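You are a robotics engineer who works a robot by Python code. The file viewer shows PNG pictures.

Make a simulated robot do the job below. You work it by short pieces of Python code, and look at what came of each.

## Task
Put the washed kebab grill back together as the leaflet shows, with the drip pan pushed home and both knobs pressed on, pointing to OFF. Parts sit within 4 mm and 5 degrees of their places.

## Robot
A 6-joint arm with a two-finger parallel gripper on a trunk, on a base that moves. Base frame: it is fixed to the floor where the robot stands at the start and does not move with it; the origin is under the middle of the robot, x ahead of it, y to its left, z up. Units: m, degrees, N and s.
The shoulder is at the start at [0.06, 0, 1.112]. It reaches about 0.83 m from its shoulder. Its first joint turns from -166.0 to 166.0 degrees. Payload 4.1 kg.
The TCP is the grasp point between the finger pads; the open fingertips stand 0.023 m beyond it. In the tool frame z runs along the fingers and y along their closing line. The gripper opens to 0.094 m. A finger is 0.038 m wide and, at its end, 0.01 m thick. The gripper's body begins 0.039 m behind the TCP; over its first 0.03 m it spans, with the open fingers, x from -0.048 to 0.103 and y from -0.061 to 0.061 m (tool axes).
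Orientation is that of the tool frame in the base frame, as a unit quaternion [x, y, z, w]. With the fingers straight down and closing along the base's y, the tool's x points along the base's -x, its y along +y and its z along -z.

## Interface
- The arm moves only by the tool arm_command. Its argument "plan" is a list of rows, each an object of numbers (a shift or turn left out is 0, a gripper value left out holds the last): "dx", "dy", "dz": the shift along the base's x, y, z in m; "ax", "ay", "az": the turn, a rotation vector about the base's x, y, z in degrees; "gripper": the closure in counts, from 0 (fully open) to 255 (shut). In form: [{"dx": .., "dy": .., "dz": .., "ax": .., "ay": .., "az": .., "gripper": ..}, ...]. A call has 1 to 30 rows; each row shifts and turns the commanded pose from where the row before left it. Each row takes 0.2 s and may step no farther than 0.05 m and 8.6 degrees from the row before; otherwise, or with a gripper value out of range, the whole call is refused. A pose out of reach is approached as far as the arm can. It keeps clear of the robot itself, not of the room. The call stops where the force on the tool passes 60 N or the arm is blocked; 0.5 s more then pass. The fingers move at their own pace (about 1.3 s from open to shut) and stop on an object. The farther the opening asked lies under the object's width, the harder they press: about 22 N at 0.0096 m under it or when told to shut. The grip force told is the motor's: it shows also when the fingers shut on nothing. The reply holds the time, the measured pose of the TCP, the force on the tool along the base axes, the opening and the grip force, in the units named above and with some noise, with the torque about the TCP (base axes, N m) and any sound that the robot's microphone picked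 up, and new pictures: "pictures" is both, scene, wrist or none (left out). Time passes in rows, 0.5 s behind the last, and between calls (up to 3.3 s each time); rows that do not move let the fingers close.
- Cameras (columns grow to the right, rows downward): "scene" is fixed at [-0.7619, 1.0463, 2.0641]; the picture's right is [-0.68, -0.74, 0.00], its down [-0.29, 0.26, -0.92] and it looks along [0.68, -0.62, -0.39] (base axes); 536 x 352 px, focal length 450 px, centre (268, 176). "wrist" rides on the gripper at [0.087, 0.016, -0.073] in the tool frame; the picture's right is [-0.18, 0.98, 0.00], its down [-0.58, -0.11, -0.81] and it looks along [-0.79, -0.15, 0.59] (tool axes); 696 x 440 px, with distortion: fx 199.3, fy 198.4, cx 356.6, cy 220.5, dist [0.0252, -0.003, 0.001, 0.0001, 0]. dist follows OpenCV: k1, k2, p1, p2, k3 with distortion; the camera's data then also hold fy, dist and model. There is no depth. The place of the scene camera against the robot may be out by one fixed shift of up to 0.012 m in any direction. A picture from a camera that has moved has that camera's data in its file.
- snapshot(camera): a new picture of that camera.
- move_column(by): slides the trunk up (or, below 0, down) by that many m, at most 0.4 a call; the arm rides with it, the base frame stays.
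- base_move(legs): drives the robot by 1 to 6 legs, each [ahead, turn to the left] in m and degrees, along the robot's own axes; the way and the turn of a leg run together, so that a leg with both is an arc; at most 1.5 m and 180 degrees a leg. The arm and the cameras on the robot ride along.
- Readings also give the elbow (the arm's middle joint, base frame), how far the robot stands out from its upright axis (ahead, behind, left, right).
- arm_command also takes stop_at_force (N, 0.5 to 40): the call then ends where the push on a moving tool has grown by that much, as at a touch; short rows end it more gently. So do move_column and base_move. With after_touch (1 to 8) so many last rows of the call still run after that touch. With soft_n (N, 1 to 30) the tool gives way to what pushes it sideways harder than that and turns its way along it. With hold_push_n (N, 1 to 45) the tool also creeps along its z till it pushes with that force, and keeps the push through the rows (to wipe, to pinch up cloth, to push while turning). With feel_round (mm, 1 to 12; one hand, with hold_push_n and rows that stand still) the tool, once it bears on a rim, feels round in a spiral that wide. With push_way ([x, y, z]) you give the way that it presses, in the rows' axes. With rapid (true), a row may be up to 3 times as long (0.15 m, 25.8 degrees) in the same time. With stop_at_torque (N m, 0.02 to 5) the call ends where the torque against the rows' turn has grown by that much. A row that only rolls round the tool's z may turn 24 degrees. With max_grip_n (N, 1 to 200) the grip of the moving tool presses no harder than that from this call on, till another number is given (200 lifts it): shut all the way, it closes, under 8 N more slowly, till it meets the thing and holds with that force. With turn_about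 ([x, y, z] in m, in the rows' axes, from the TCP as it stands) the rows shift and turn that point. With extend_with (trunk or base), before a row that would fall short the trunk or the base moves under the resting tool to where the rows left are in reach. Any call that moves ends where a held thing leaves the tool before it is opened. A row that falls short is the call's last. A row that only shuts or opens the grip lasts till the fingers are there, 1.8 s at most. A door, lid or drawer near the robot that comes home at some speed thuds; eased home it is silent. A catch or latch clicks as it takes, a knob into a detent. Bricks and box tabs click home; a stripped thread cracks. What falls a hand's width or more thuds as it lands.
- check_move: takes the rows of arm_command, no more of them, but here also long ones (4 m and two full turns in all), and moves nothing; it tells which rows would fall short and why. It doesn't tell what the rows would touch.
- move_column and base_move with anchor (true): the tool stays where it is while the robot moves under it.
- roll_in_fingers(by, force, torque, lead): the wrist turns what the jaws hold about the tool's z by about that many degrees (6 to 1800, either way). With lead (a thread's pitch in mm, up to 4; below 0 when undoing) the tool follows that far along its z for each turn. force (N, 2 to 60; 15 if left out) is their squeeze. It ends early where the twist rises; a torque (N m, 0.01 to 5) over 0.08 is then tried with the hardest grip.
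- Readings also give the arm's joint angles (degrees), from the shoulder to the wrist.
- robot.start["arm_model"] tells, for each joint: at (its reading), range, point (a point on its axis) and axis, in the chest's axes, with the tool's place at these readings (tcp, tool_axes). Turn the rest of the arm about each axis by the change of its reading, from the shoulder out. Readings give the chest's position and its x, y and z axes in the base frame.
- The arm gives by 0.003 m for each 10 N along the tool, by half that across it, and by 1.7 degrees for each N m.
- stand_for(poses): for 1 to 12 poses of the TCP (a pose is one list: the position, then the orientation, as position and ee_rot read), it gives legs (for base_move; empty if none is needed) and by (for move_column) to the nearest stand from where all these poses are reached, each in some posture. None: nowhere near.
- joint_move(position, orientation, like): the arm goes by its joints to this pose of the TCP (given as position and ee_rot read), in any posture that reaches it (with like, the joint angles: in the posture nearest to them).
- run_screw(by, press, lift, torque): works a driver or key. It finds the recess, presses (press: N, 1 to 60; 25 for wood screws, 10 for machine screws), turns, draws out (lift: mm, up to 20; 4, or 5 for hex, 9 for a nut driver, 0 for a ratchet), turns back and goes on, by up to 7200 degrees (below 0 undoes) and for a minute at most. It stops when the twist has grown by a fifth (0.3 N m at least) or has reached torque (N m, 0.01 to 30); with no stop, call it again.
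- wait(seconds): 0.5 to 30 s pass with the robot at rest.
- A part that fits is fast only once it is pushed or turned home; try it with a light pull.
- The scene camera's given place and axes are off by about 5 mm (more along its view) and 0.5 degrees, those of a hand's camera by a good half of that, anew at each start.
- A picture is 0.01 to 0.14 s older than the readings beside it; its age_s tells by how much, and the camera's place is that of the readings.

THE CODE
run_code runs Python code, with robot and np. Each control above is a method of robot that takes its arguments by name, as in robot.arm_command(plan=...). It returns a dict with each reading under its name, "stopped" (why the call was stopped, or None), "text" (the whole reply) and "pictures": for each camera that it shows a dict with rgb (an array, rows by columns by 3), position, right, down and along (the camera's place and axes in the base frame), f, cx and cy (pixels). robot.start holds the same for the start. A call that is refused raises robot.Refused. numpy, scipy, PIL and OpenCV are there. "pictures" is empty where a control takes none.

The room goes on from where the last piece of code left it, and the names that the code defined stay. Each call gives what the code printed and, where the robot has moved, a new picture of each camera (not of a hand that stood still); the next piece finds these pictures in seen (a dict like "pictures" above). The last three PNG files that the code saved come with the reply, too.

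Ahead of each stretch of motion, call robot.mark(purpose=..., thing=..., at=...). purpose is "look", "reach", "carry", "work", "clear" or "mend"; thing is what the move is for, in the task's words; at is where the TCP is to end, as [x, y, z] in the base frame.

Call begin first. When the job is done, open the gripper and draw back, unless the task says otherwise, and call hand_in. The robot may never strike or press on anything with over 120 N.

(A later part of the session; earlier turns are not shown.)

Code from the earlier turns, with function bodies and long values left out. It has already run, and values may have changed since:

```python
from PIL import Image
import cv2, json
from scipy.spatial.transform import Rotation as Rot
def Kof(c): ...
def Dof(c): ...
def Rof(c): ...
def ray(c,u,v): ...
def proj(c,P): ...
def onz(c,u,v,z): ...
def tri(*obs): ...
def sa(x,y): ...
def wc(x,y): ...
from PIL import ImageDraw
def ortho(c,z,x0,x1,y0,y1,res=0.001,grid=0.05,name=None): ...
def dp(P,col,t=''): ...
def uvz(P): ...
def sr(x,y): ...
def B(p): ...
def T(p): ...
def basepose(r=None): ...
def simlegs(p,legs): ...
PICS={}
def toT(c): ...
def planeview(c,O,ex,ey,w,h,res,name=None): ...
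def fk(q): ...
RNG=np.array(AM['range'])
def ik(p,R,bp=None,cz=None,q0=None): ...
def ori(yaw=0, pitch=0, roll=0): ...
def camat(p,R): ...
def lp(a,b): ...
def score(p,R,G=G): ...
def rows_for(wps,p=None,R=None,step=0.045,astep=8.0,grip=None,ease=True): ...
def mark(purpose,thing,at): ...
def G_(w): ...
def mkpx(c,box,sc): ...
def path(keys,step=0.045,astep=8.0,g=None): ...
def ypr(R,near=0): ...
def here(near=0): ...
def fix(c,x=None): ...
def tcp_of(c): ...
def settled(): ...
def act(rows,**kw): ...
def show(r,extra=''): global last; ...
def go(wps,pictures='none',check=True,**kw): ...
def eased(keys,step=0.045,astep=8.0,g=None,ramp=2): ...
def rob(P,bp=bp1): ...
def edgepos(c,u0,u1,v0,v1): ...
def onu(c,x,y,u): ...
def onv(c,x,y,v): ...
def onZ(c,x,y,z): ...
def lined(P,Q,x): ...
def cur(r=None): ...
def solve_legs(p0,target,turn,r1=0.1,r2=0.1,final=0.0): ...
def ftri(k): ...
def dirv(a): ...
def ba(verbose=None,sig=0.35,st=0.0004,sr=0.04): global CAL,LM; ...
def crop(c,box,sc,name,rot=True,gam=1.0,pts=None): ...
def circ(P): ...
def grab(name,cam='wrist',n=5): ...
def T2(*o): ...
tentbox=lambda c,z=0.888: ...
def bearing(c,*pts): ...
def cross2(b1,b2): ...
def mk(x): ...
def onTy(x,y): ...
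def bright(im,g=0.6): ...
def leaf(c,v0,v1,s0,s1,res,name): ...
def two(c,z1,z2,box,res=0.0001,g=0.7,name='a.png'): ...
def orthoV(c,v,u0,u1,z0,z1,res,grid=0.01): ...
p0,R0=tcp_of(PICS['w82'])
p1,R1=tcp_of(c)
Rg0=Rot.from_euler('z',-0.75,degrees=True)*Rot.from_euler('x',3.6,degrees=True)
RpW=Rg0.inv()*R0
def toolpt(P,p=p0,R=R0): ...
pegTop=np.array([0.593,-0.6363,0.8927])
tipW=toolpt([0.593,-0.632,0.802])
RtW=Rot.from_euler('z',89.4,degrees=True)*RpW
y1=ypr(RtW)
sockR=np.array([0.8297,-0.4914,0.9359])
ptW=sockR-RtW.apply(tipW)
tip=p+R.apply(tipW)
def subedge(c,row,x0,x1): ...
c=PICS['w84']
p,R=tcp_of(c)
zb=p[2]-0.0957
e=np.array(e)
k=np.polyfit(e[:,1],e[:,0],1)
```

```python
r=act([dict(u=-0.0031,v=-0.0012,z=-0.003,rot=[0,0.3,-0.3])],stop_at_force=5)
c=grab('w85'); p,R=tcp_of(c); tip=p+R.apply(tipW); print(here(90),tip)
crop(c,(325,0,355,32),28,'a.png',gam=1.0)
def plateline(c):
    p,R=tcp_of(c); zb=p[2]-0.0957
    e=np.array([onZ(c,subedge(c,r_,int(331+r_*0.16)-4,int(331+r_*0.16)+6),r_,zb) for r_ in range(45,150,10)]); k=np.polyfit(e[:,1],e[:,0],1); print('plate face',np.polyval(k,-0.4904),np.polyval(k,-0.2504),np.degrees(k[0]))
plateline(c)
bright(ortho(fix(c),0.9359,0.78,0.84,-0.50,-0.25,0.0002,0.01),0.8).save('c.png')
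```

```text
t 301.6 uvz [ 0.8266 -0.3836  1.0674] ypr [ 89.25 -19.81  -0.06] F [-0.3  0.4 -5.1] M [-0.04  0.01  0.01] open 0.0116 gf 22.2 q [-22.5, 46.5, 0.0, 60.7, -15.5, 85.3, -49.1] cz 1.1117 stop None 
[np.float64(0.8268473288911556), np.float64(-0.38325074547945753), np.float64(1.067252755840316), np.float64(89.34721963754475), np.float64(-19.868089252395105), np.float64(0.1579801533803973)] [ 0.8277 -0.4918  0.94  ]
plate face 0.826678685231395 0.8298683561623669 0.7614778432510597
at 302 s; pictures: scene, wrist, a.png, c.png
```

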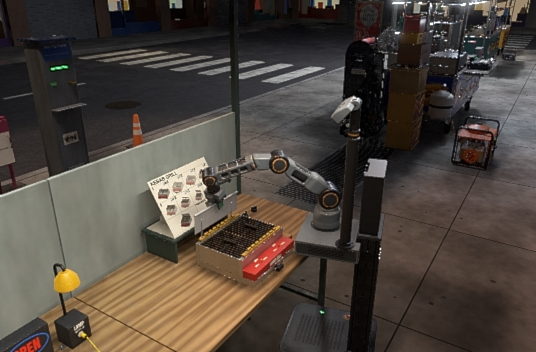

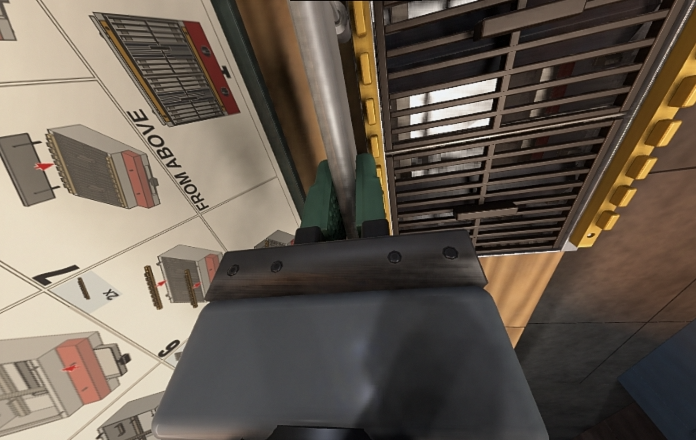

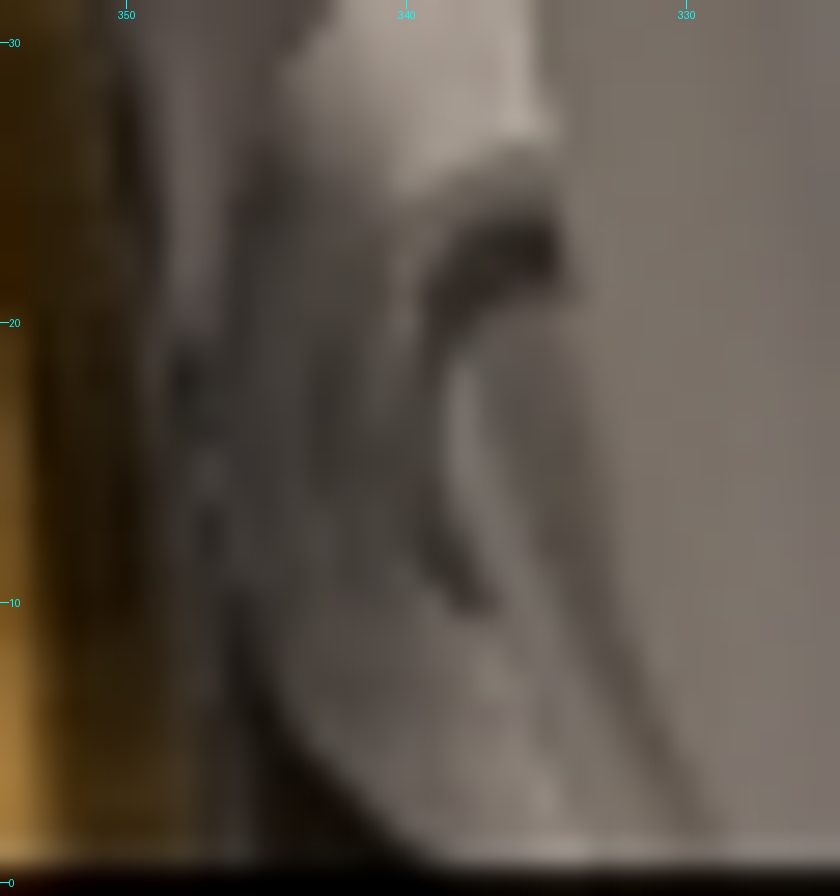

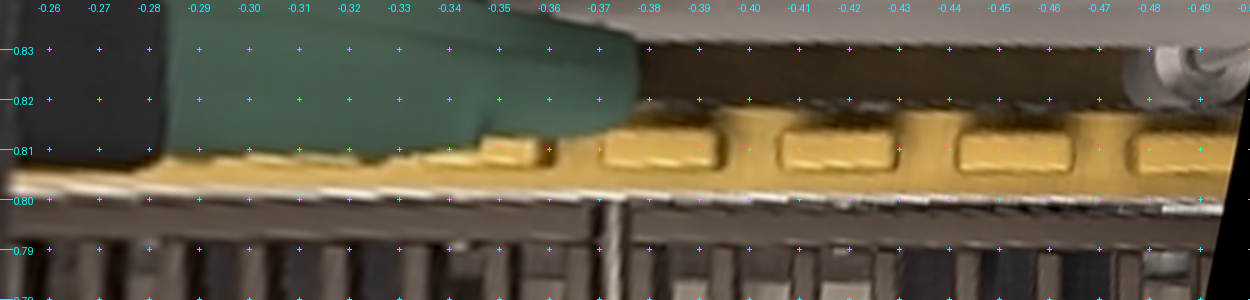

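```python
r=act([dict(z=-0.0025)]*4,stop_at_force=4)
F=T(r['contact_force']); M=T(r['wrist_torque'])
if not r['stopped'] and F[2]<-3.5 and abs(M[0]+0.05)<0.1:
    r=act([dict(z=-0.004)]*5+[dict(z=-0.002)]*4,stop_at_force=7)
c=grab('w86'); p,R=tcp_of(c); tip=p+R.apply(tipW); print(here(90),tip); plateline(c)
crop(c,(0,0,696,440),1.6,'a.png')
s_=grab('s86','scene'); crop(s_,(180,180,300,285),8,'b.png',rot=False)
```

```text
t 302.7 uvz [ 0.8276 -0.3834  1.057 ] ypr [ 89.25 -19.81  -0.06] F [ 1.  -0.6 -4.3] M [-0.04  0.01 -0.01] open 0.0116 gf 22.0 q [-22.6, 47.0, 0.0, 61.6, -15.7, 84.0, -48.8] cz 1.1117 stop None 
t 304.9 uvz [ 0.828  -0.3823  1.032 ] ypr [ 89.42 -20.33  -0.13] F [ 1.   2.7 -0.5] M [-0.25 -0.01  0.01] open 0.0116 gf 22.0 q [-22.7, 48.9, 0.0, 63.0, -16.1, 81.3, -47.7] cz 1.1117 stop None 
[np.float64(0.8275472060226553), np.float64(-0.3818396651655679), np.float64(1.0315696292170464), np.float64(89.27284522494801), np.float64(-20.30388794225403), np.float64(-0.015083303544368355)] [ 0.8287 -0.4914  0.9052]
plate face 0.8283687983503709 0.831369680792412 0.7164079114327662
at 305 s; pictures: scene, wrist, a.png, b.png
```

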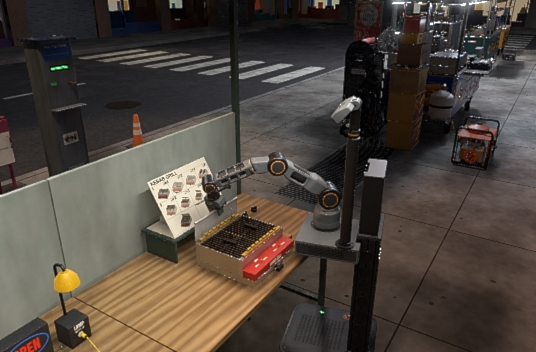

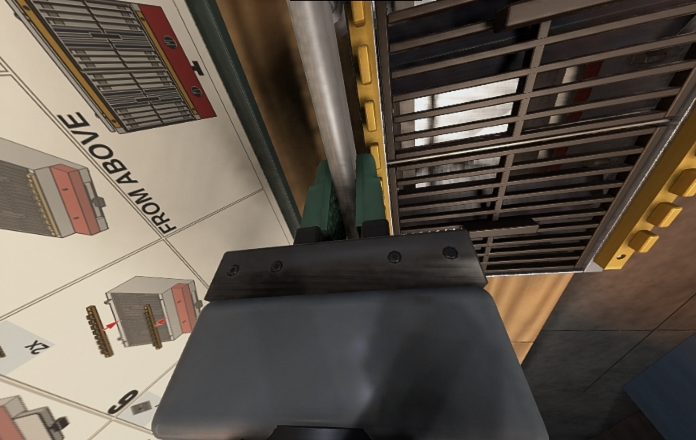

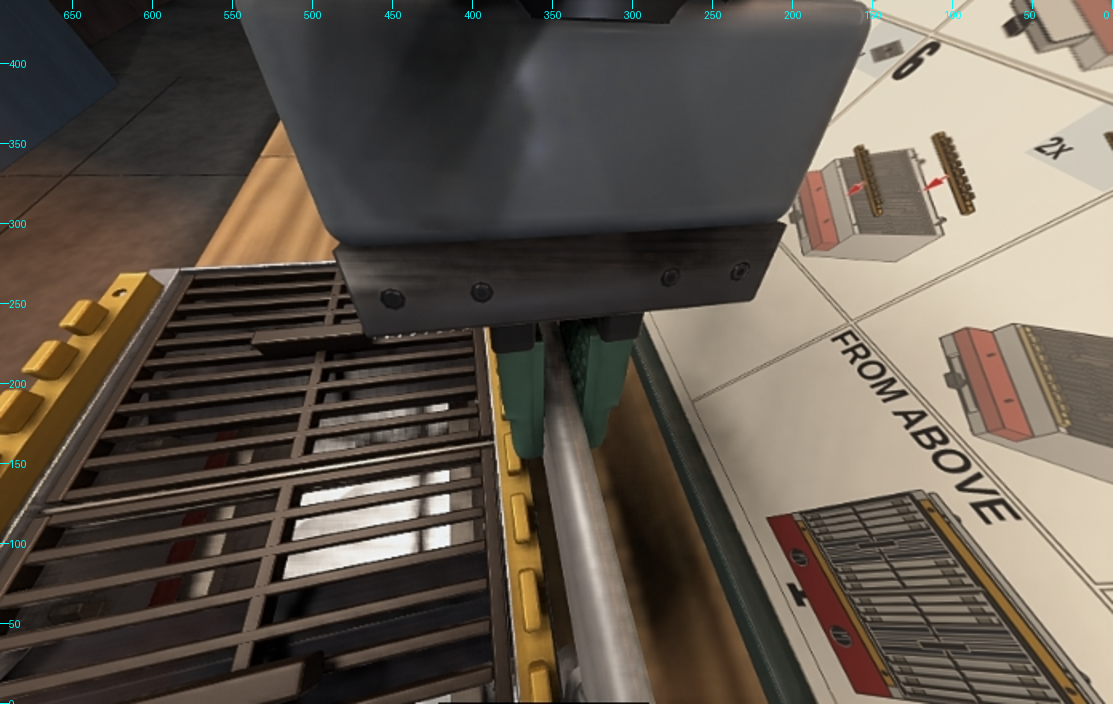

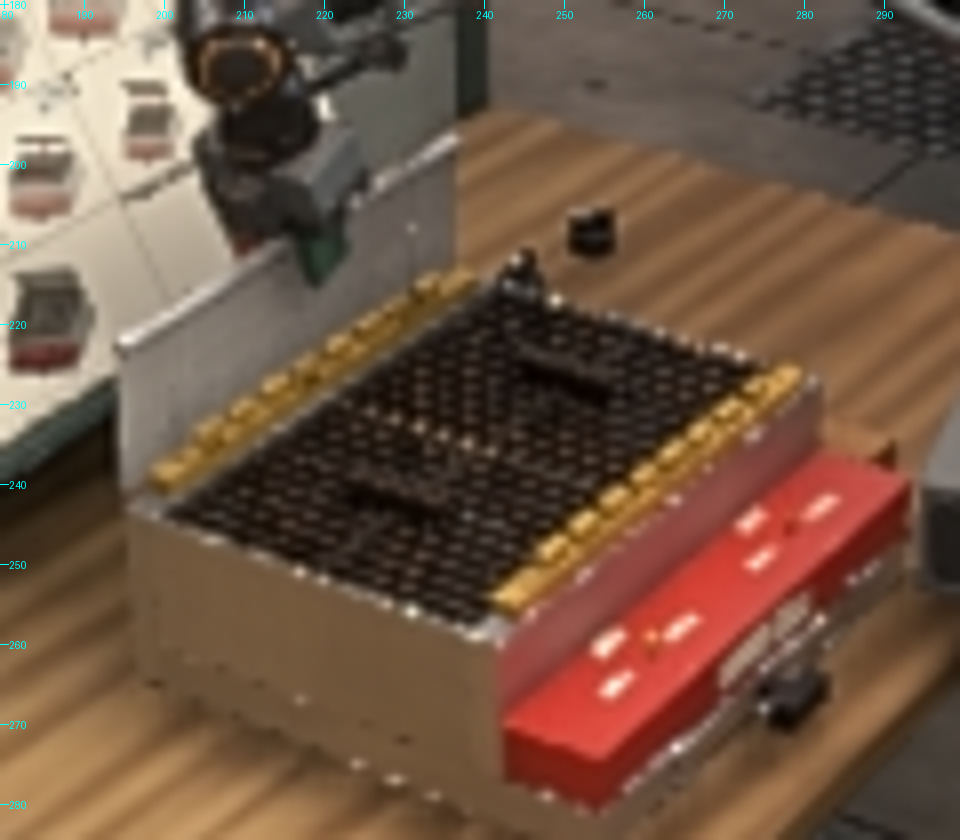

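```python
mark('clear','wind guard',[0.826,-0.375,1.08])
r=act([dict(z=-0.001,g=G_(0.036))])
c0=grab('w87')
h=here(90)
r=go(eased([h,[h[0],h[1]+0.002,1.08]+h[3:]],step=0.03))
c=grab('w88')
crop(c0,(0,0,696,440),1.6,'a.png')
two(c0,1.0325,0.9359,(0.80,0.86,-0.50,-0.32),res=0.00015,name='b.png',g=0.8)
two(c,1.0325,0.9359,(0.80,0.86,-0.52,-0.30),res=0.00018,name='c.png',g=0.8); print(fix(c0)['position'],fix(c)['position'])
```

```text
t 306.0 uvz [ 0.8288 -0.3829  1.0294] ypr [ 89.45 -19.94   0.16] F [0.6 0.2 0.4] M [-0.01 -0.03  0.  ] open 0.0357 gf 0.0 q [-22.5, 49.0, 0.0, 63.3, -15.6, 80.8, -48.0] cz 1.1117 stop None 
t 307.3 uvz [ 0.8276 -0.3819  1.0815] ypr [ 89.45 -19.94   0.16] F [ 0.4 -0.3 -0.6] M [-0.02 -0.   -0.02] open 0.0357 gf 0.0 q [-22.6, 46.3, 0.0, 58.9, -15.4, 87.6, -49.9] cz 1.1117 stop None 
[ 0.8069 -0.4405  1.133 ] [ 0.8076 -0.4391  1.1845]
at 307 s; pictures: scene, wrist, a.png, b.png, c.png
```

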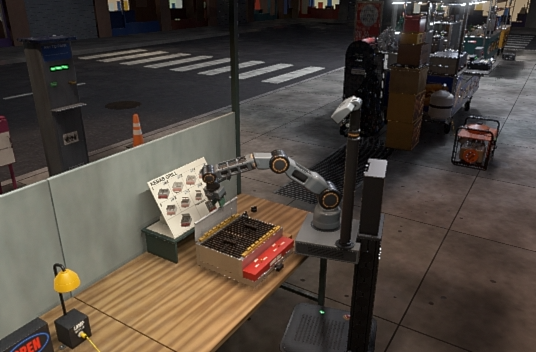

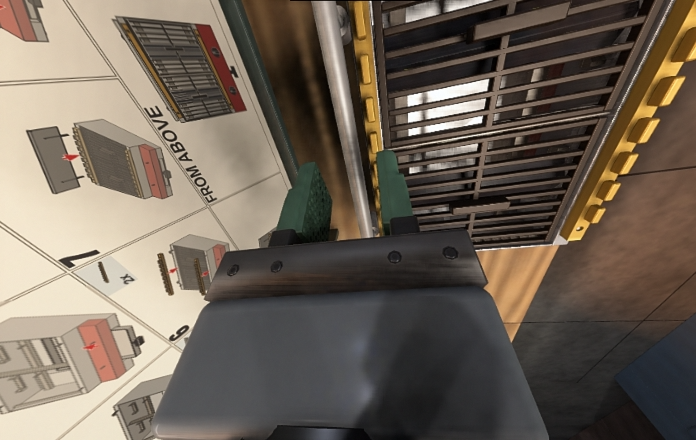

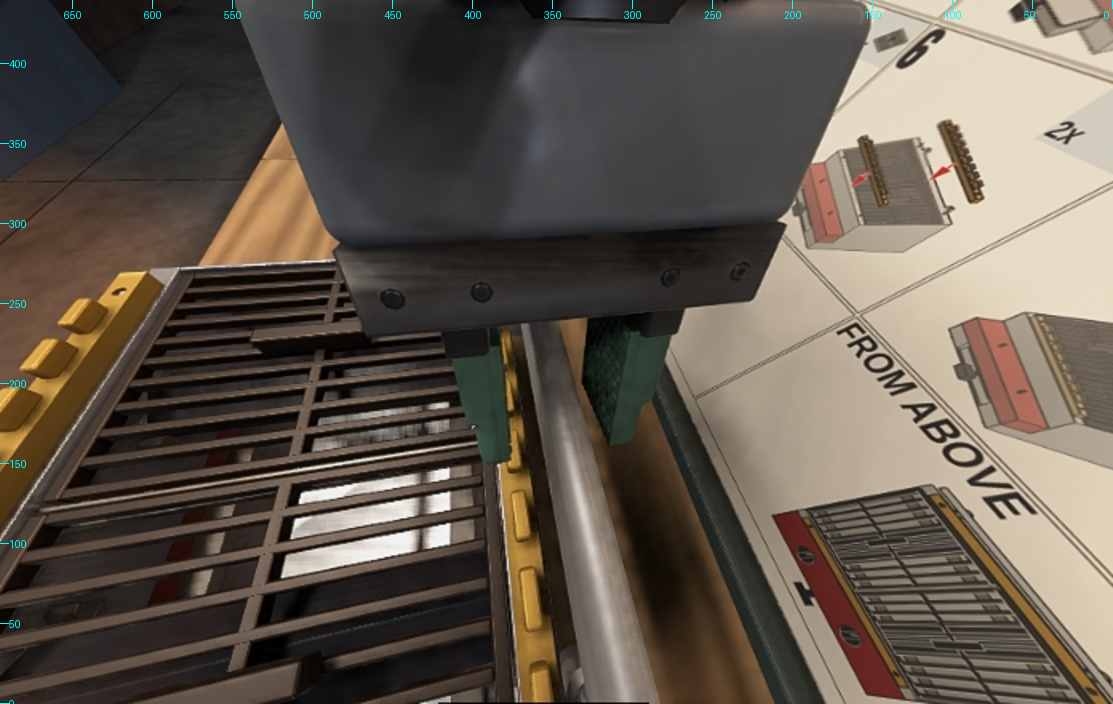

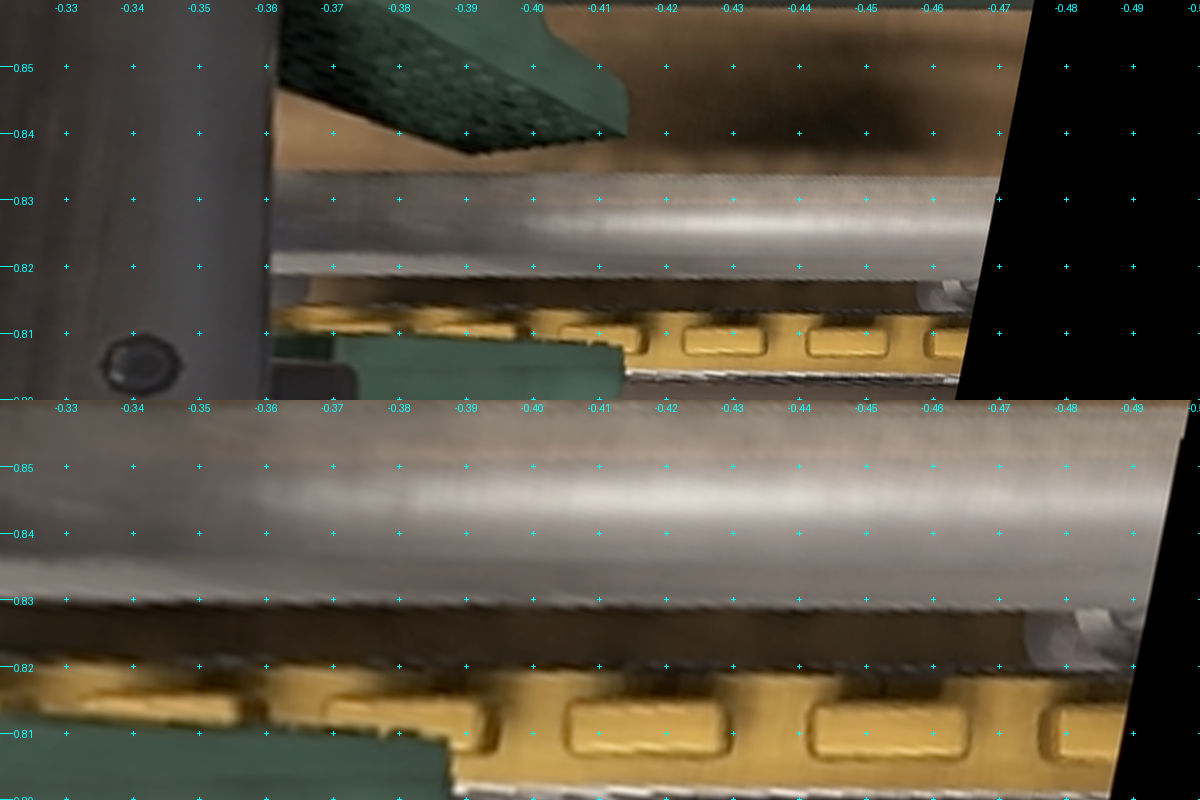

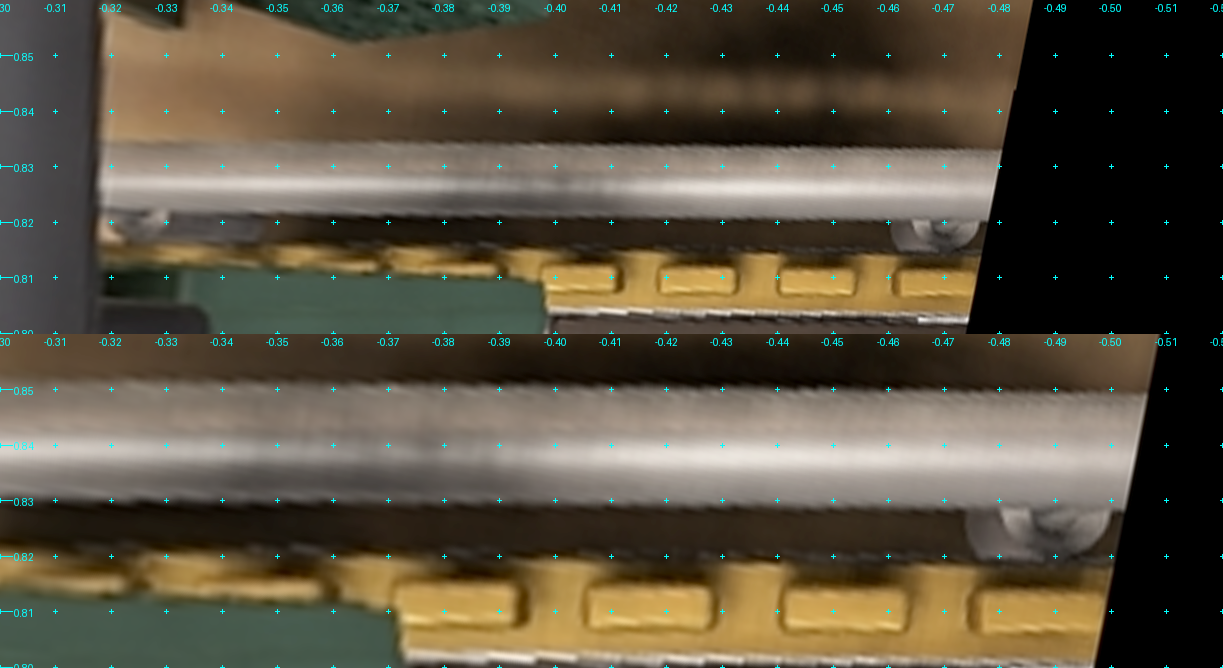

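```python
f1=crop(PICS['w71'],(395,65,475,225),6,'a.png',gam=0.55)
f2=crop(PICS['w72'],(420,80,530,185),9,'b.png',gam=0.55)
f3=crop(PICS['w73'],(425,90,545,205),8,'c.png',gam=0.55)
```

```text
at 307 s; pictures: a.png, b.png, c.png
```

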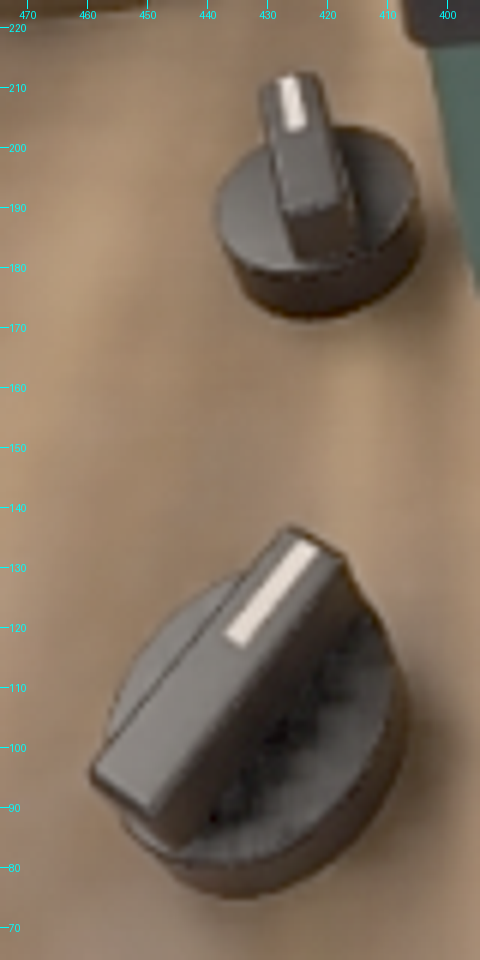

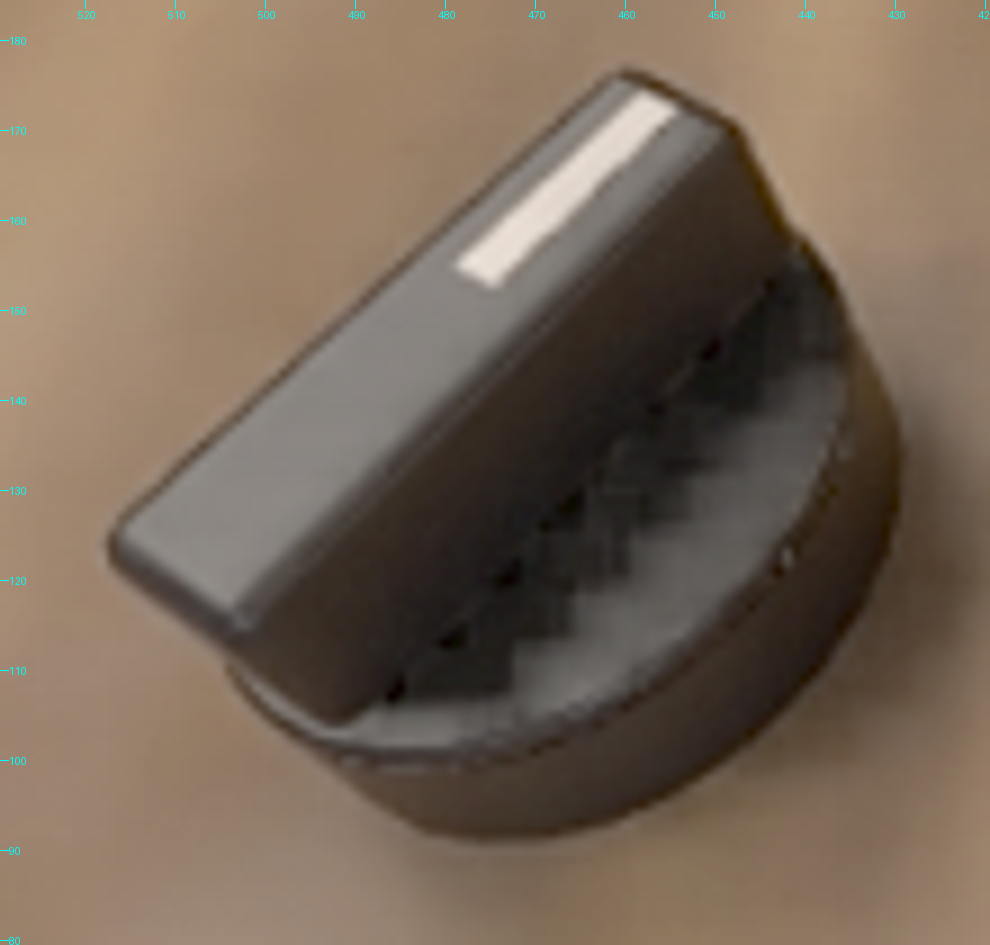

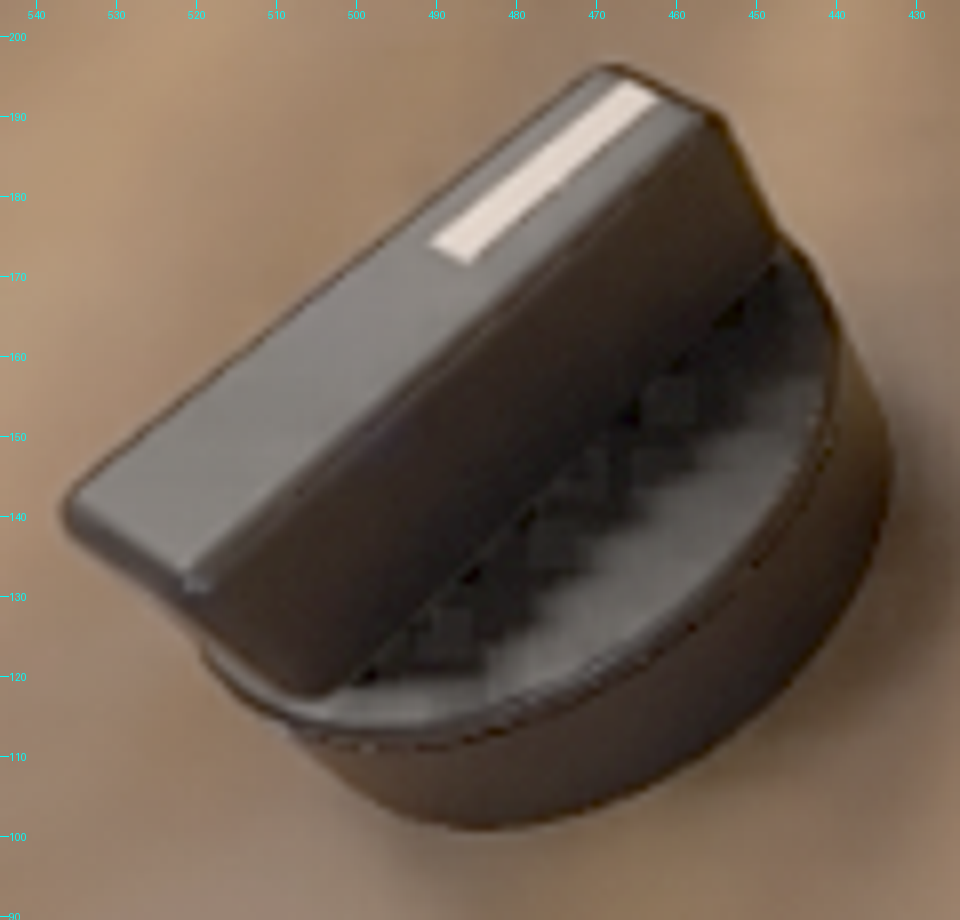

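```python
mi=T2(f1(233,641),f2(475,278),f3(449,254)); mo=T2(f1(308,545),f2(660,101),f3(641,90))
print(mi,mo)
print('corner',T2(f1(150,810),f2(243,620),f3(196,584)))
print('finbase',T2(f1(173,852),f2(337,727),f3(318,698)))
zt=mi[0][2]
ims=[bright(ortho(fix(PICS[k]),zt,0.89,0.95,-0.885,-0.725,0.00015,0.01),0.55) for k in ('w71','w72')]
Image.fromarray(np.vstack([np.asarray(i) for i in ims])).save('a.png')
ims=[bright(ortho(fix(PICS['w71']),z,0.89,0.95,-0.885,-0.725,0.00015,0.01),0.55) for z in (0.814,0.800)]
Image.fromarray(np.vstack([np.asarray(i) for i in ims])).save('b.png')
ims=[bright(ortho(fix(PICS[k]),0.896,0.49,0.535,v0,v0+0.05,0.0001,0.005),0.9) for k,v0 in (('w58',-0.312),('w70',-0.473))]
Image.fromarray(np.hstack([np.asarray(i) for i in ims])).save('c.png')
```

```text
(array([ 0.9196, -0.844 ,  0.8341]), [[-0.7, 0.7], [-1.7, 0.6], [3.3, -1.6]]) (array([ 0.9282, -0.8336,  0.8346]), [[-0.6, 0.4], [-1.5, 0.6], [2.7, -1.1]])
corner (array([ 0.9112, -0.8602,  0.8312]), [[-0.6, 1.0], [-2.0, 0.9], [3.9, -2.6]])
finbase (array([ 0.9104, -0.8606,  0.8172]), [[-0.9, 1.5], [-2.1, 1.0], [4.4, -3.3]])
at 307 s; pictures: a.png, b.png, c.png
```

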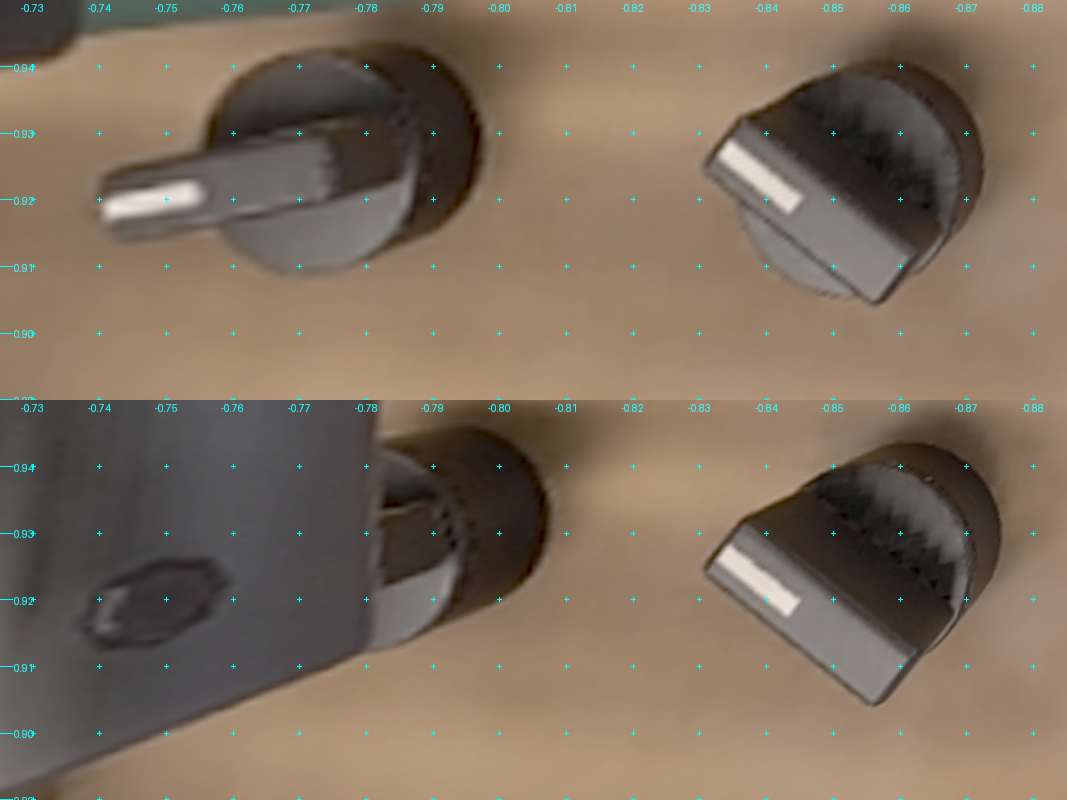

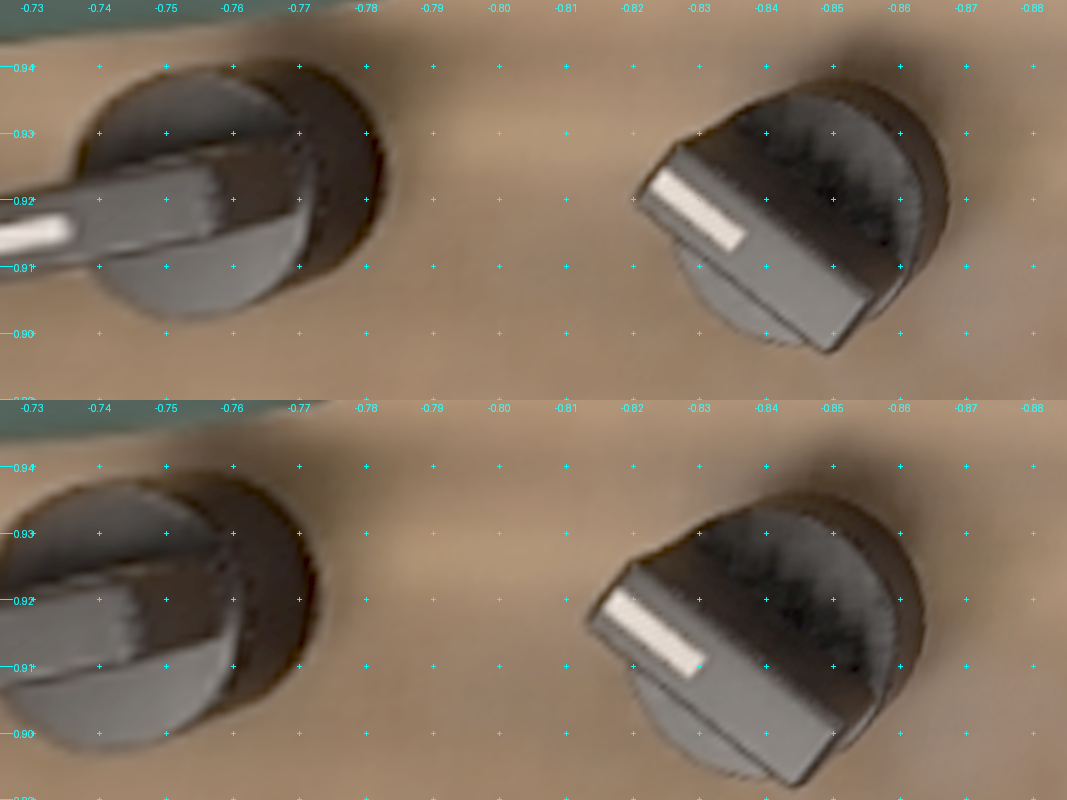

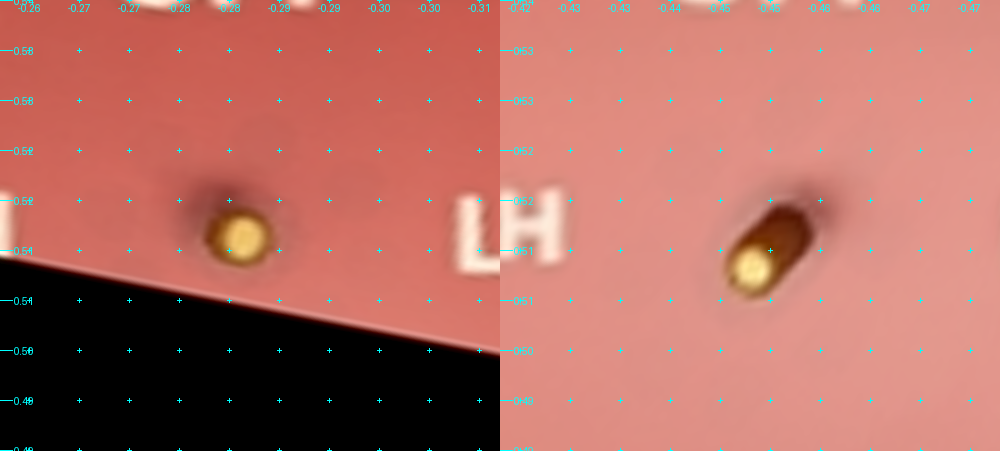

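```python
for pp in ([0.5085,-0.448,0.925],[0.5085,-0.448,0.98],[0.5105,-0.288,0.925]): print(ik(pp,ori(-0.6,0,0),q0=[-45,15,0,140,0,20,60]))
print(RNG)
mark('reach','first knob',[0.921,-0.7565,0.841])
r=go(eased([here(90),[0.828,-0.50,1.10,91,-15,0],[0.845,-0.66,1.07,95,-7,0],[0.905,-0.748,0.96,99,-1,0],[0.921,-0.7565,0.885,99.5,0,0]],g=G_(0.030)))
c=grab('w89'); print(here(90),fix(c)['position'])
crop(c,(0,0,696,440),1.6,'a.png')
two(c,0.833,0.817,(0.89,0.95,-0.80,-0.71),res=0.0001,name='b.png',g=0.55)
```

```text
(array([-42.9,  15.1,   0. , 144. ,  -0. ,  20.9,  58.1]), 0.0)
(array([-42.9,   4. ,   0. , 143.3,  -0. ,  32.8,  58.1]), 0.0)
(array([-54.6,  31.6,   0. , 113.9,  -0. ,  34.6,  69.8]), 0.0)
[[-164.  164.]
 [ -84.  118.]
 [   0.    0.]
 [   2.  147.]
 [-164.  164.]
 [-115.  115.]
 [-172.  172.]]
t 310.5 uvz [ 0.9212 -0.757   0.8857] ypr [99.32 -0.07 -0.32] F [0.2 0.2 0.3] M [-0.01  0.02 -0.04] open 0.03 gf 0.1 q [22.8, 57.2, 0.0, 72.6, 0.0, 49.9, -107.5] cz 1.1117 stop None 
[np.float64(0.9204377092057497), np.float64(-0.7572136832399322), np.float64(0.8851220524648449), np.float64(99.30992047083896), np.float64(-0.07524245110245767), np.float64(-0.12448768754330376)] [ 0.9144 -0.8485  0.9637]
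at 310 s; pictures: scene, wrist, a.png, b.png
```

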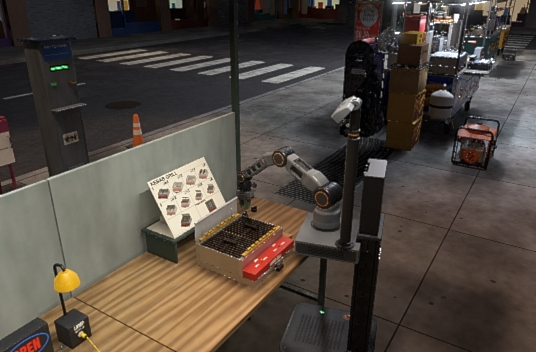

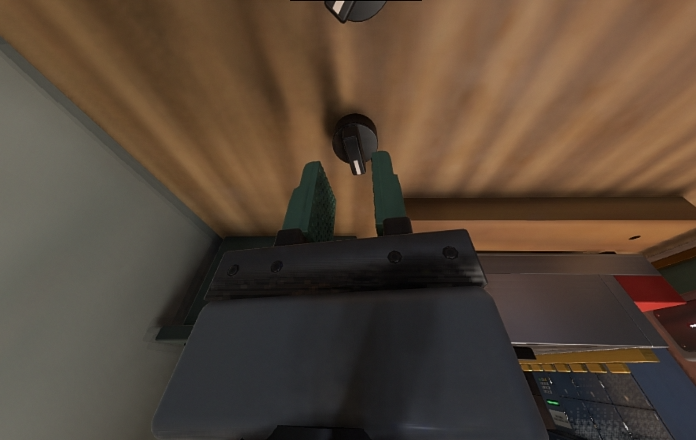

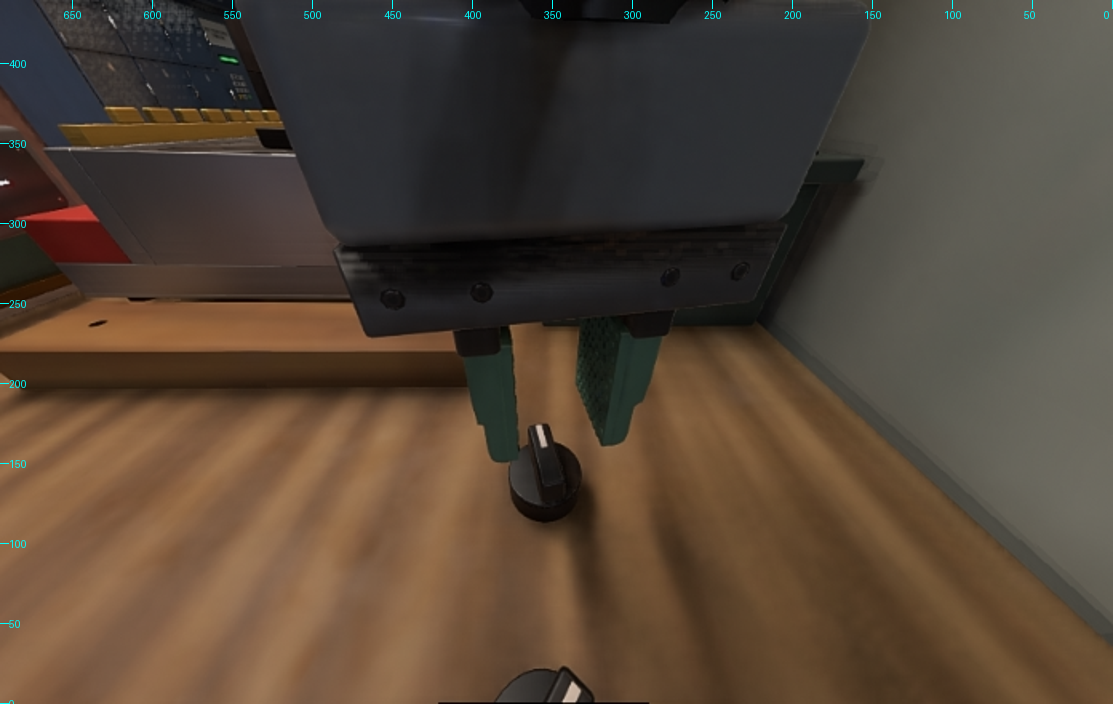

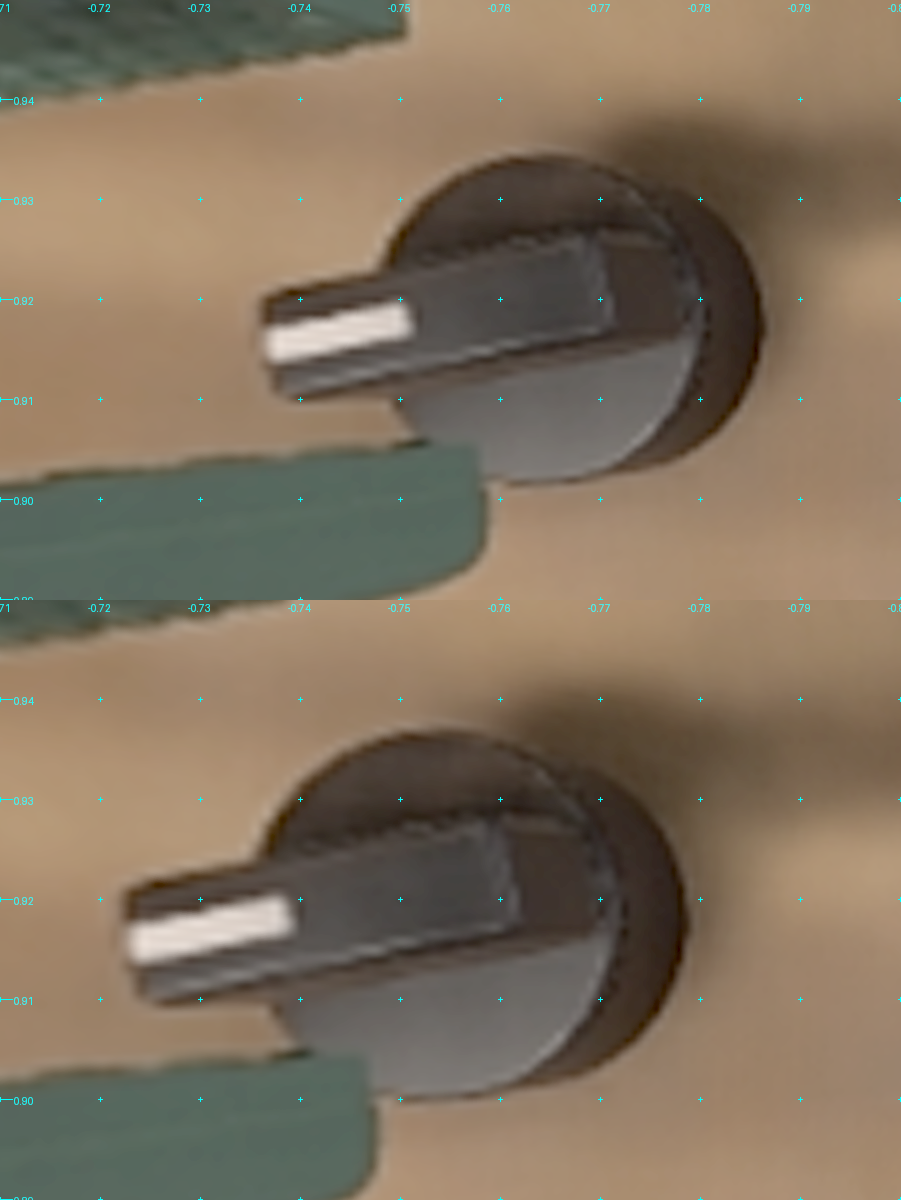

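```python
r=go([([0.9187,-0.7540,0.862],ori(100.9,0,0),dict(step=0.012)),([0.9185,-0.7537,0.8425],None,dict(step=0.007))])
c=grab('w90'); print(here(90),fix(c)['position'])
two(c,0.833,0.817,(0.89,0.95,-0.80,-0.71),res=0.0001,name='b.png',g=0.55)
```

```text
t 311.8 uvz [ 0.9174 -0.7526  0.841 ] ypr [100.66  -0.04  -0.16] F [-0.3  0.1 -0.2] M [-0.01 -0.01 -0.02] open 0.03 gf 0.0 q [22.4, 61.9, 0.0, 72.0, 0.0, 45.8, -108.4] cz 1.1117 stop None 
[np.float64(0.9180508849801452), np.float64(-0.7518786847933274), np.float64(0.842204802335288), np.float64(100.7270581766033), np.float64(-0.16865078598669545), np.float64(-0.20740406023746846)] [ 0.9141 -0.8432  0.9209]
at 312 s; pictures: scene, wrist, b.png
```

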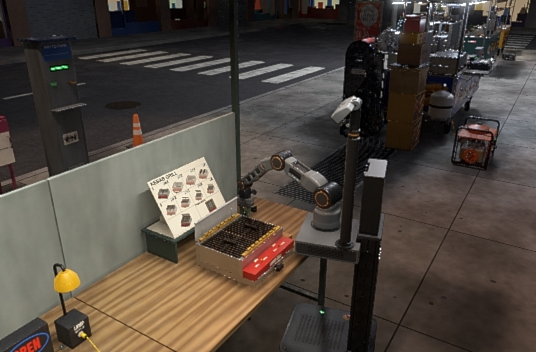

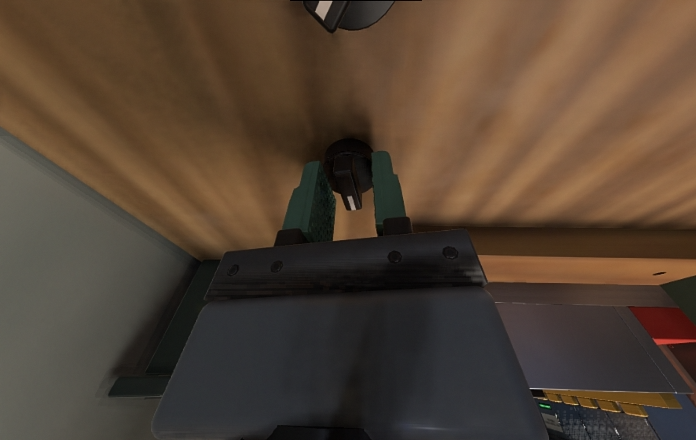

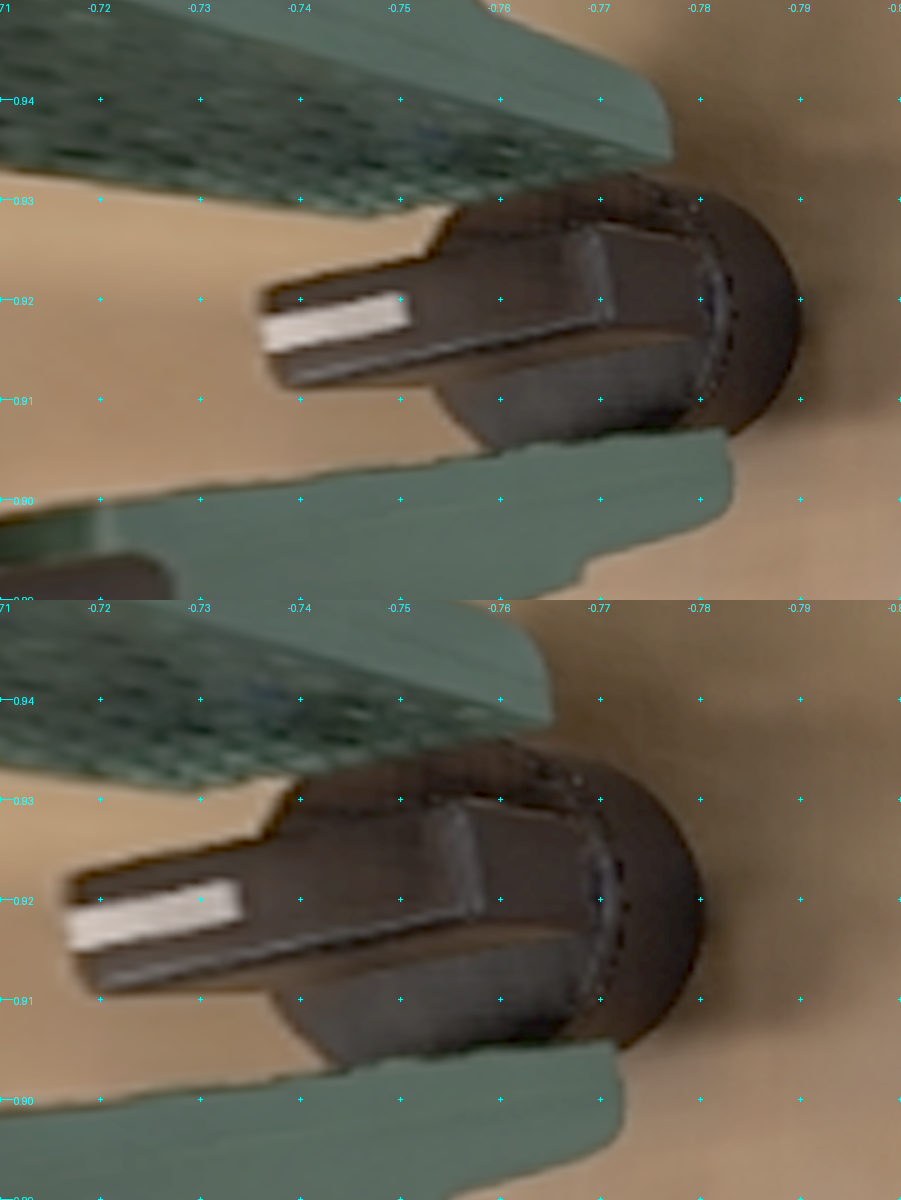

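```python
r=act([dict(g=255)])
c=grab('w91'); print(here(90),fix(c)['position'])
p,R=tcp_of(c)
def orthoT(c,zt,x0,x1,y0,y1,res=0.0001,grid=0.01,g=0.55):
    # view in the tool frame: plane at tool z=zt; up = away from camera (-x), left = +y
    p,R=tcp_of(c); xs=np.arange(x0,x1,res); ys=np.arange(y1,y0,-res)
    X,Y=np.meshgrid(xs,ys,indexing='ij'); P=p+R.apply(np.c_[X.ravel(),Y.ravel(),np.full(X.size,zt)])
    uv=proj(fix(c),P).astype(np.float32)
    im=bright(Image.fromarray(cv2.remap(c['rgb'],uv[:,0].reshape(X.shape),uv[:,1].reshape(X.shape),cv2.INTER_CUBIC)),g); d=ImageDraw.Draw(im)
    for x in np.arange(np.ceil(x0/grid)*grid,x1,grid):
        r_=(x-x0)/res; d.text((2,r_-5),'%.0f'%(x*1000),fill=(0,255,255))
        for y in np.arange(np.ceil(y0/grid)*grid,y1,grid):
            cc=(y1-y)/res; d.line([(cc-3,r_),(cc+3,r_)],fill=(0,255,255)); d.line([(cc,r_-3),(cc,r_+3)],fill=(0,255,255))
    for y in np.arange(np.ceil(y0/grid)*grid,y1,grid): d.text(((y1-y)/res-6,2),'%.0f'%(y*1000),fill=(0,255,255))
    return im
ims=[orthoT(c,p[2]-z,-0.03,0.04,-0.022,0.022) for z in (0.833,0.817,0.8005)]
Image.fromarray(np.hstack([np.asarray(i) for i in ims])).save('a.png')
```

```text
t 312.8 uvz [ 0.9175 -0.7527  0.8413] ypr [101.23  -0.14  -0.22] F [0.  0.1 0.1] M [ 0.03 -0.01  0.02] open 0.0111 gf 22.2 q [22.4, 61.8, 0.0, 72.1, 0.0, 45.8, -108.9] cz 1.1117 stop None 
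   >> mean force: [0.06, 0.09, -0.03]
[np.float64(0.9184766339315765), np.float64(-0.7514326523908067), np.float64(0.8427294678081635), np.float64(101.1099457885349), np.float64(-0.14677763125010188), np.float64(-0.1785961413009859)] [ 0.9152 -0.8428  0.9214]
at 313 s; pictures: scene, wrist, a.png
```

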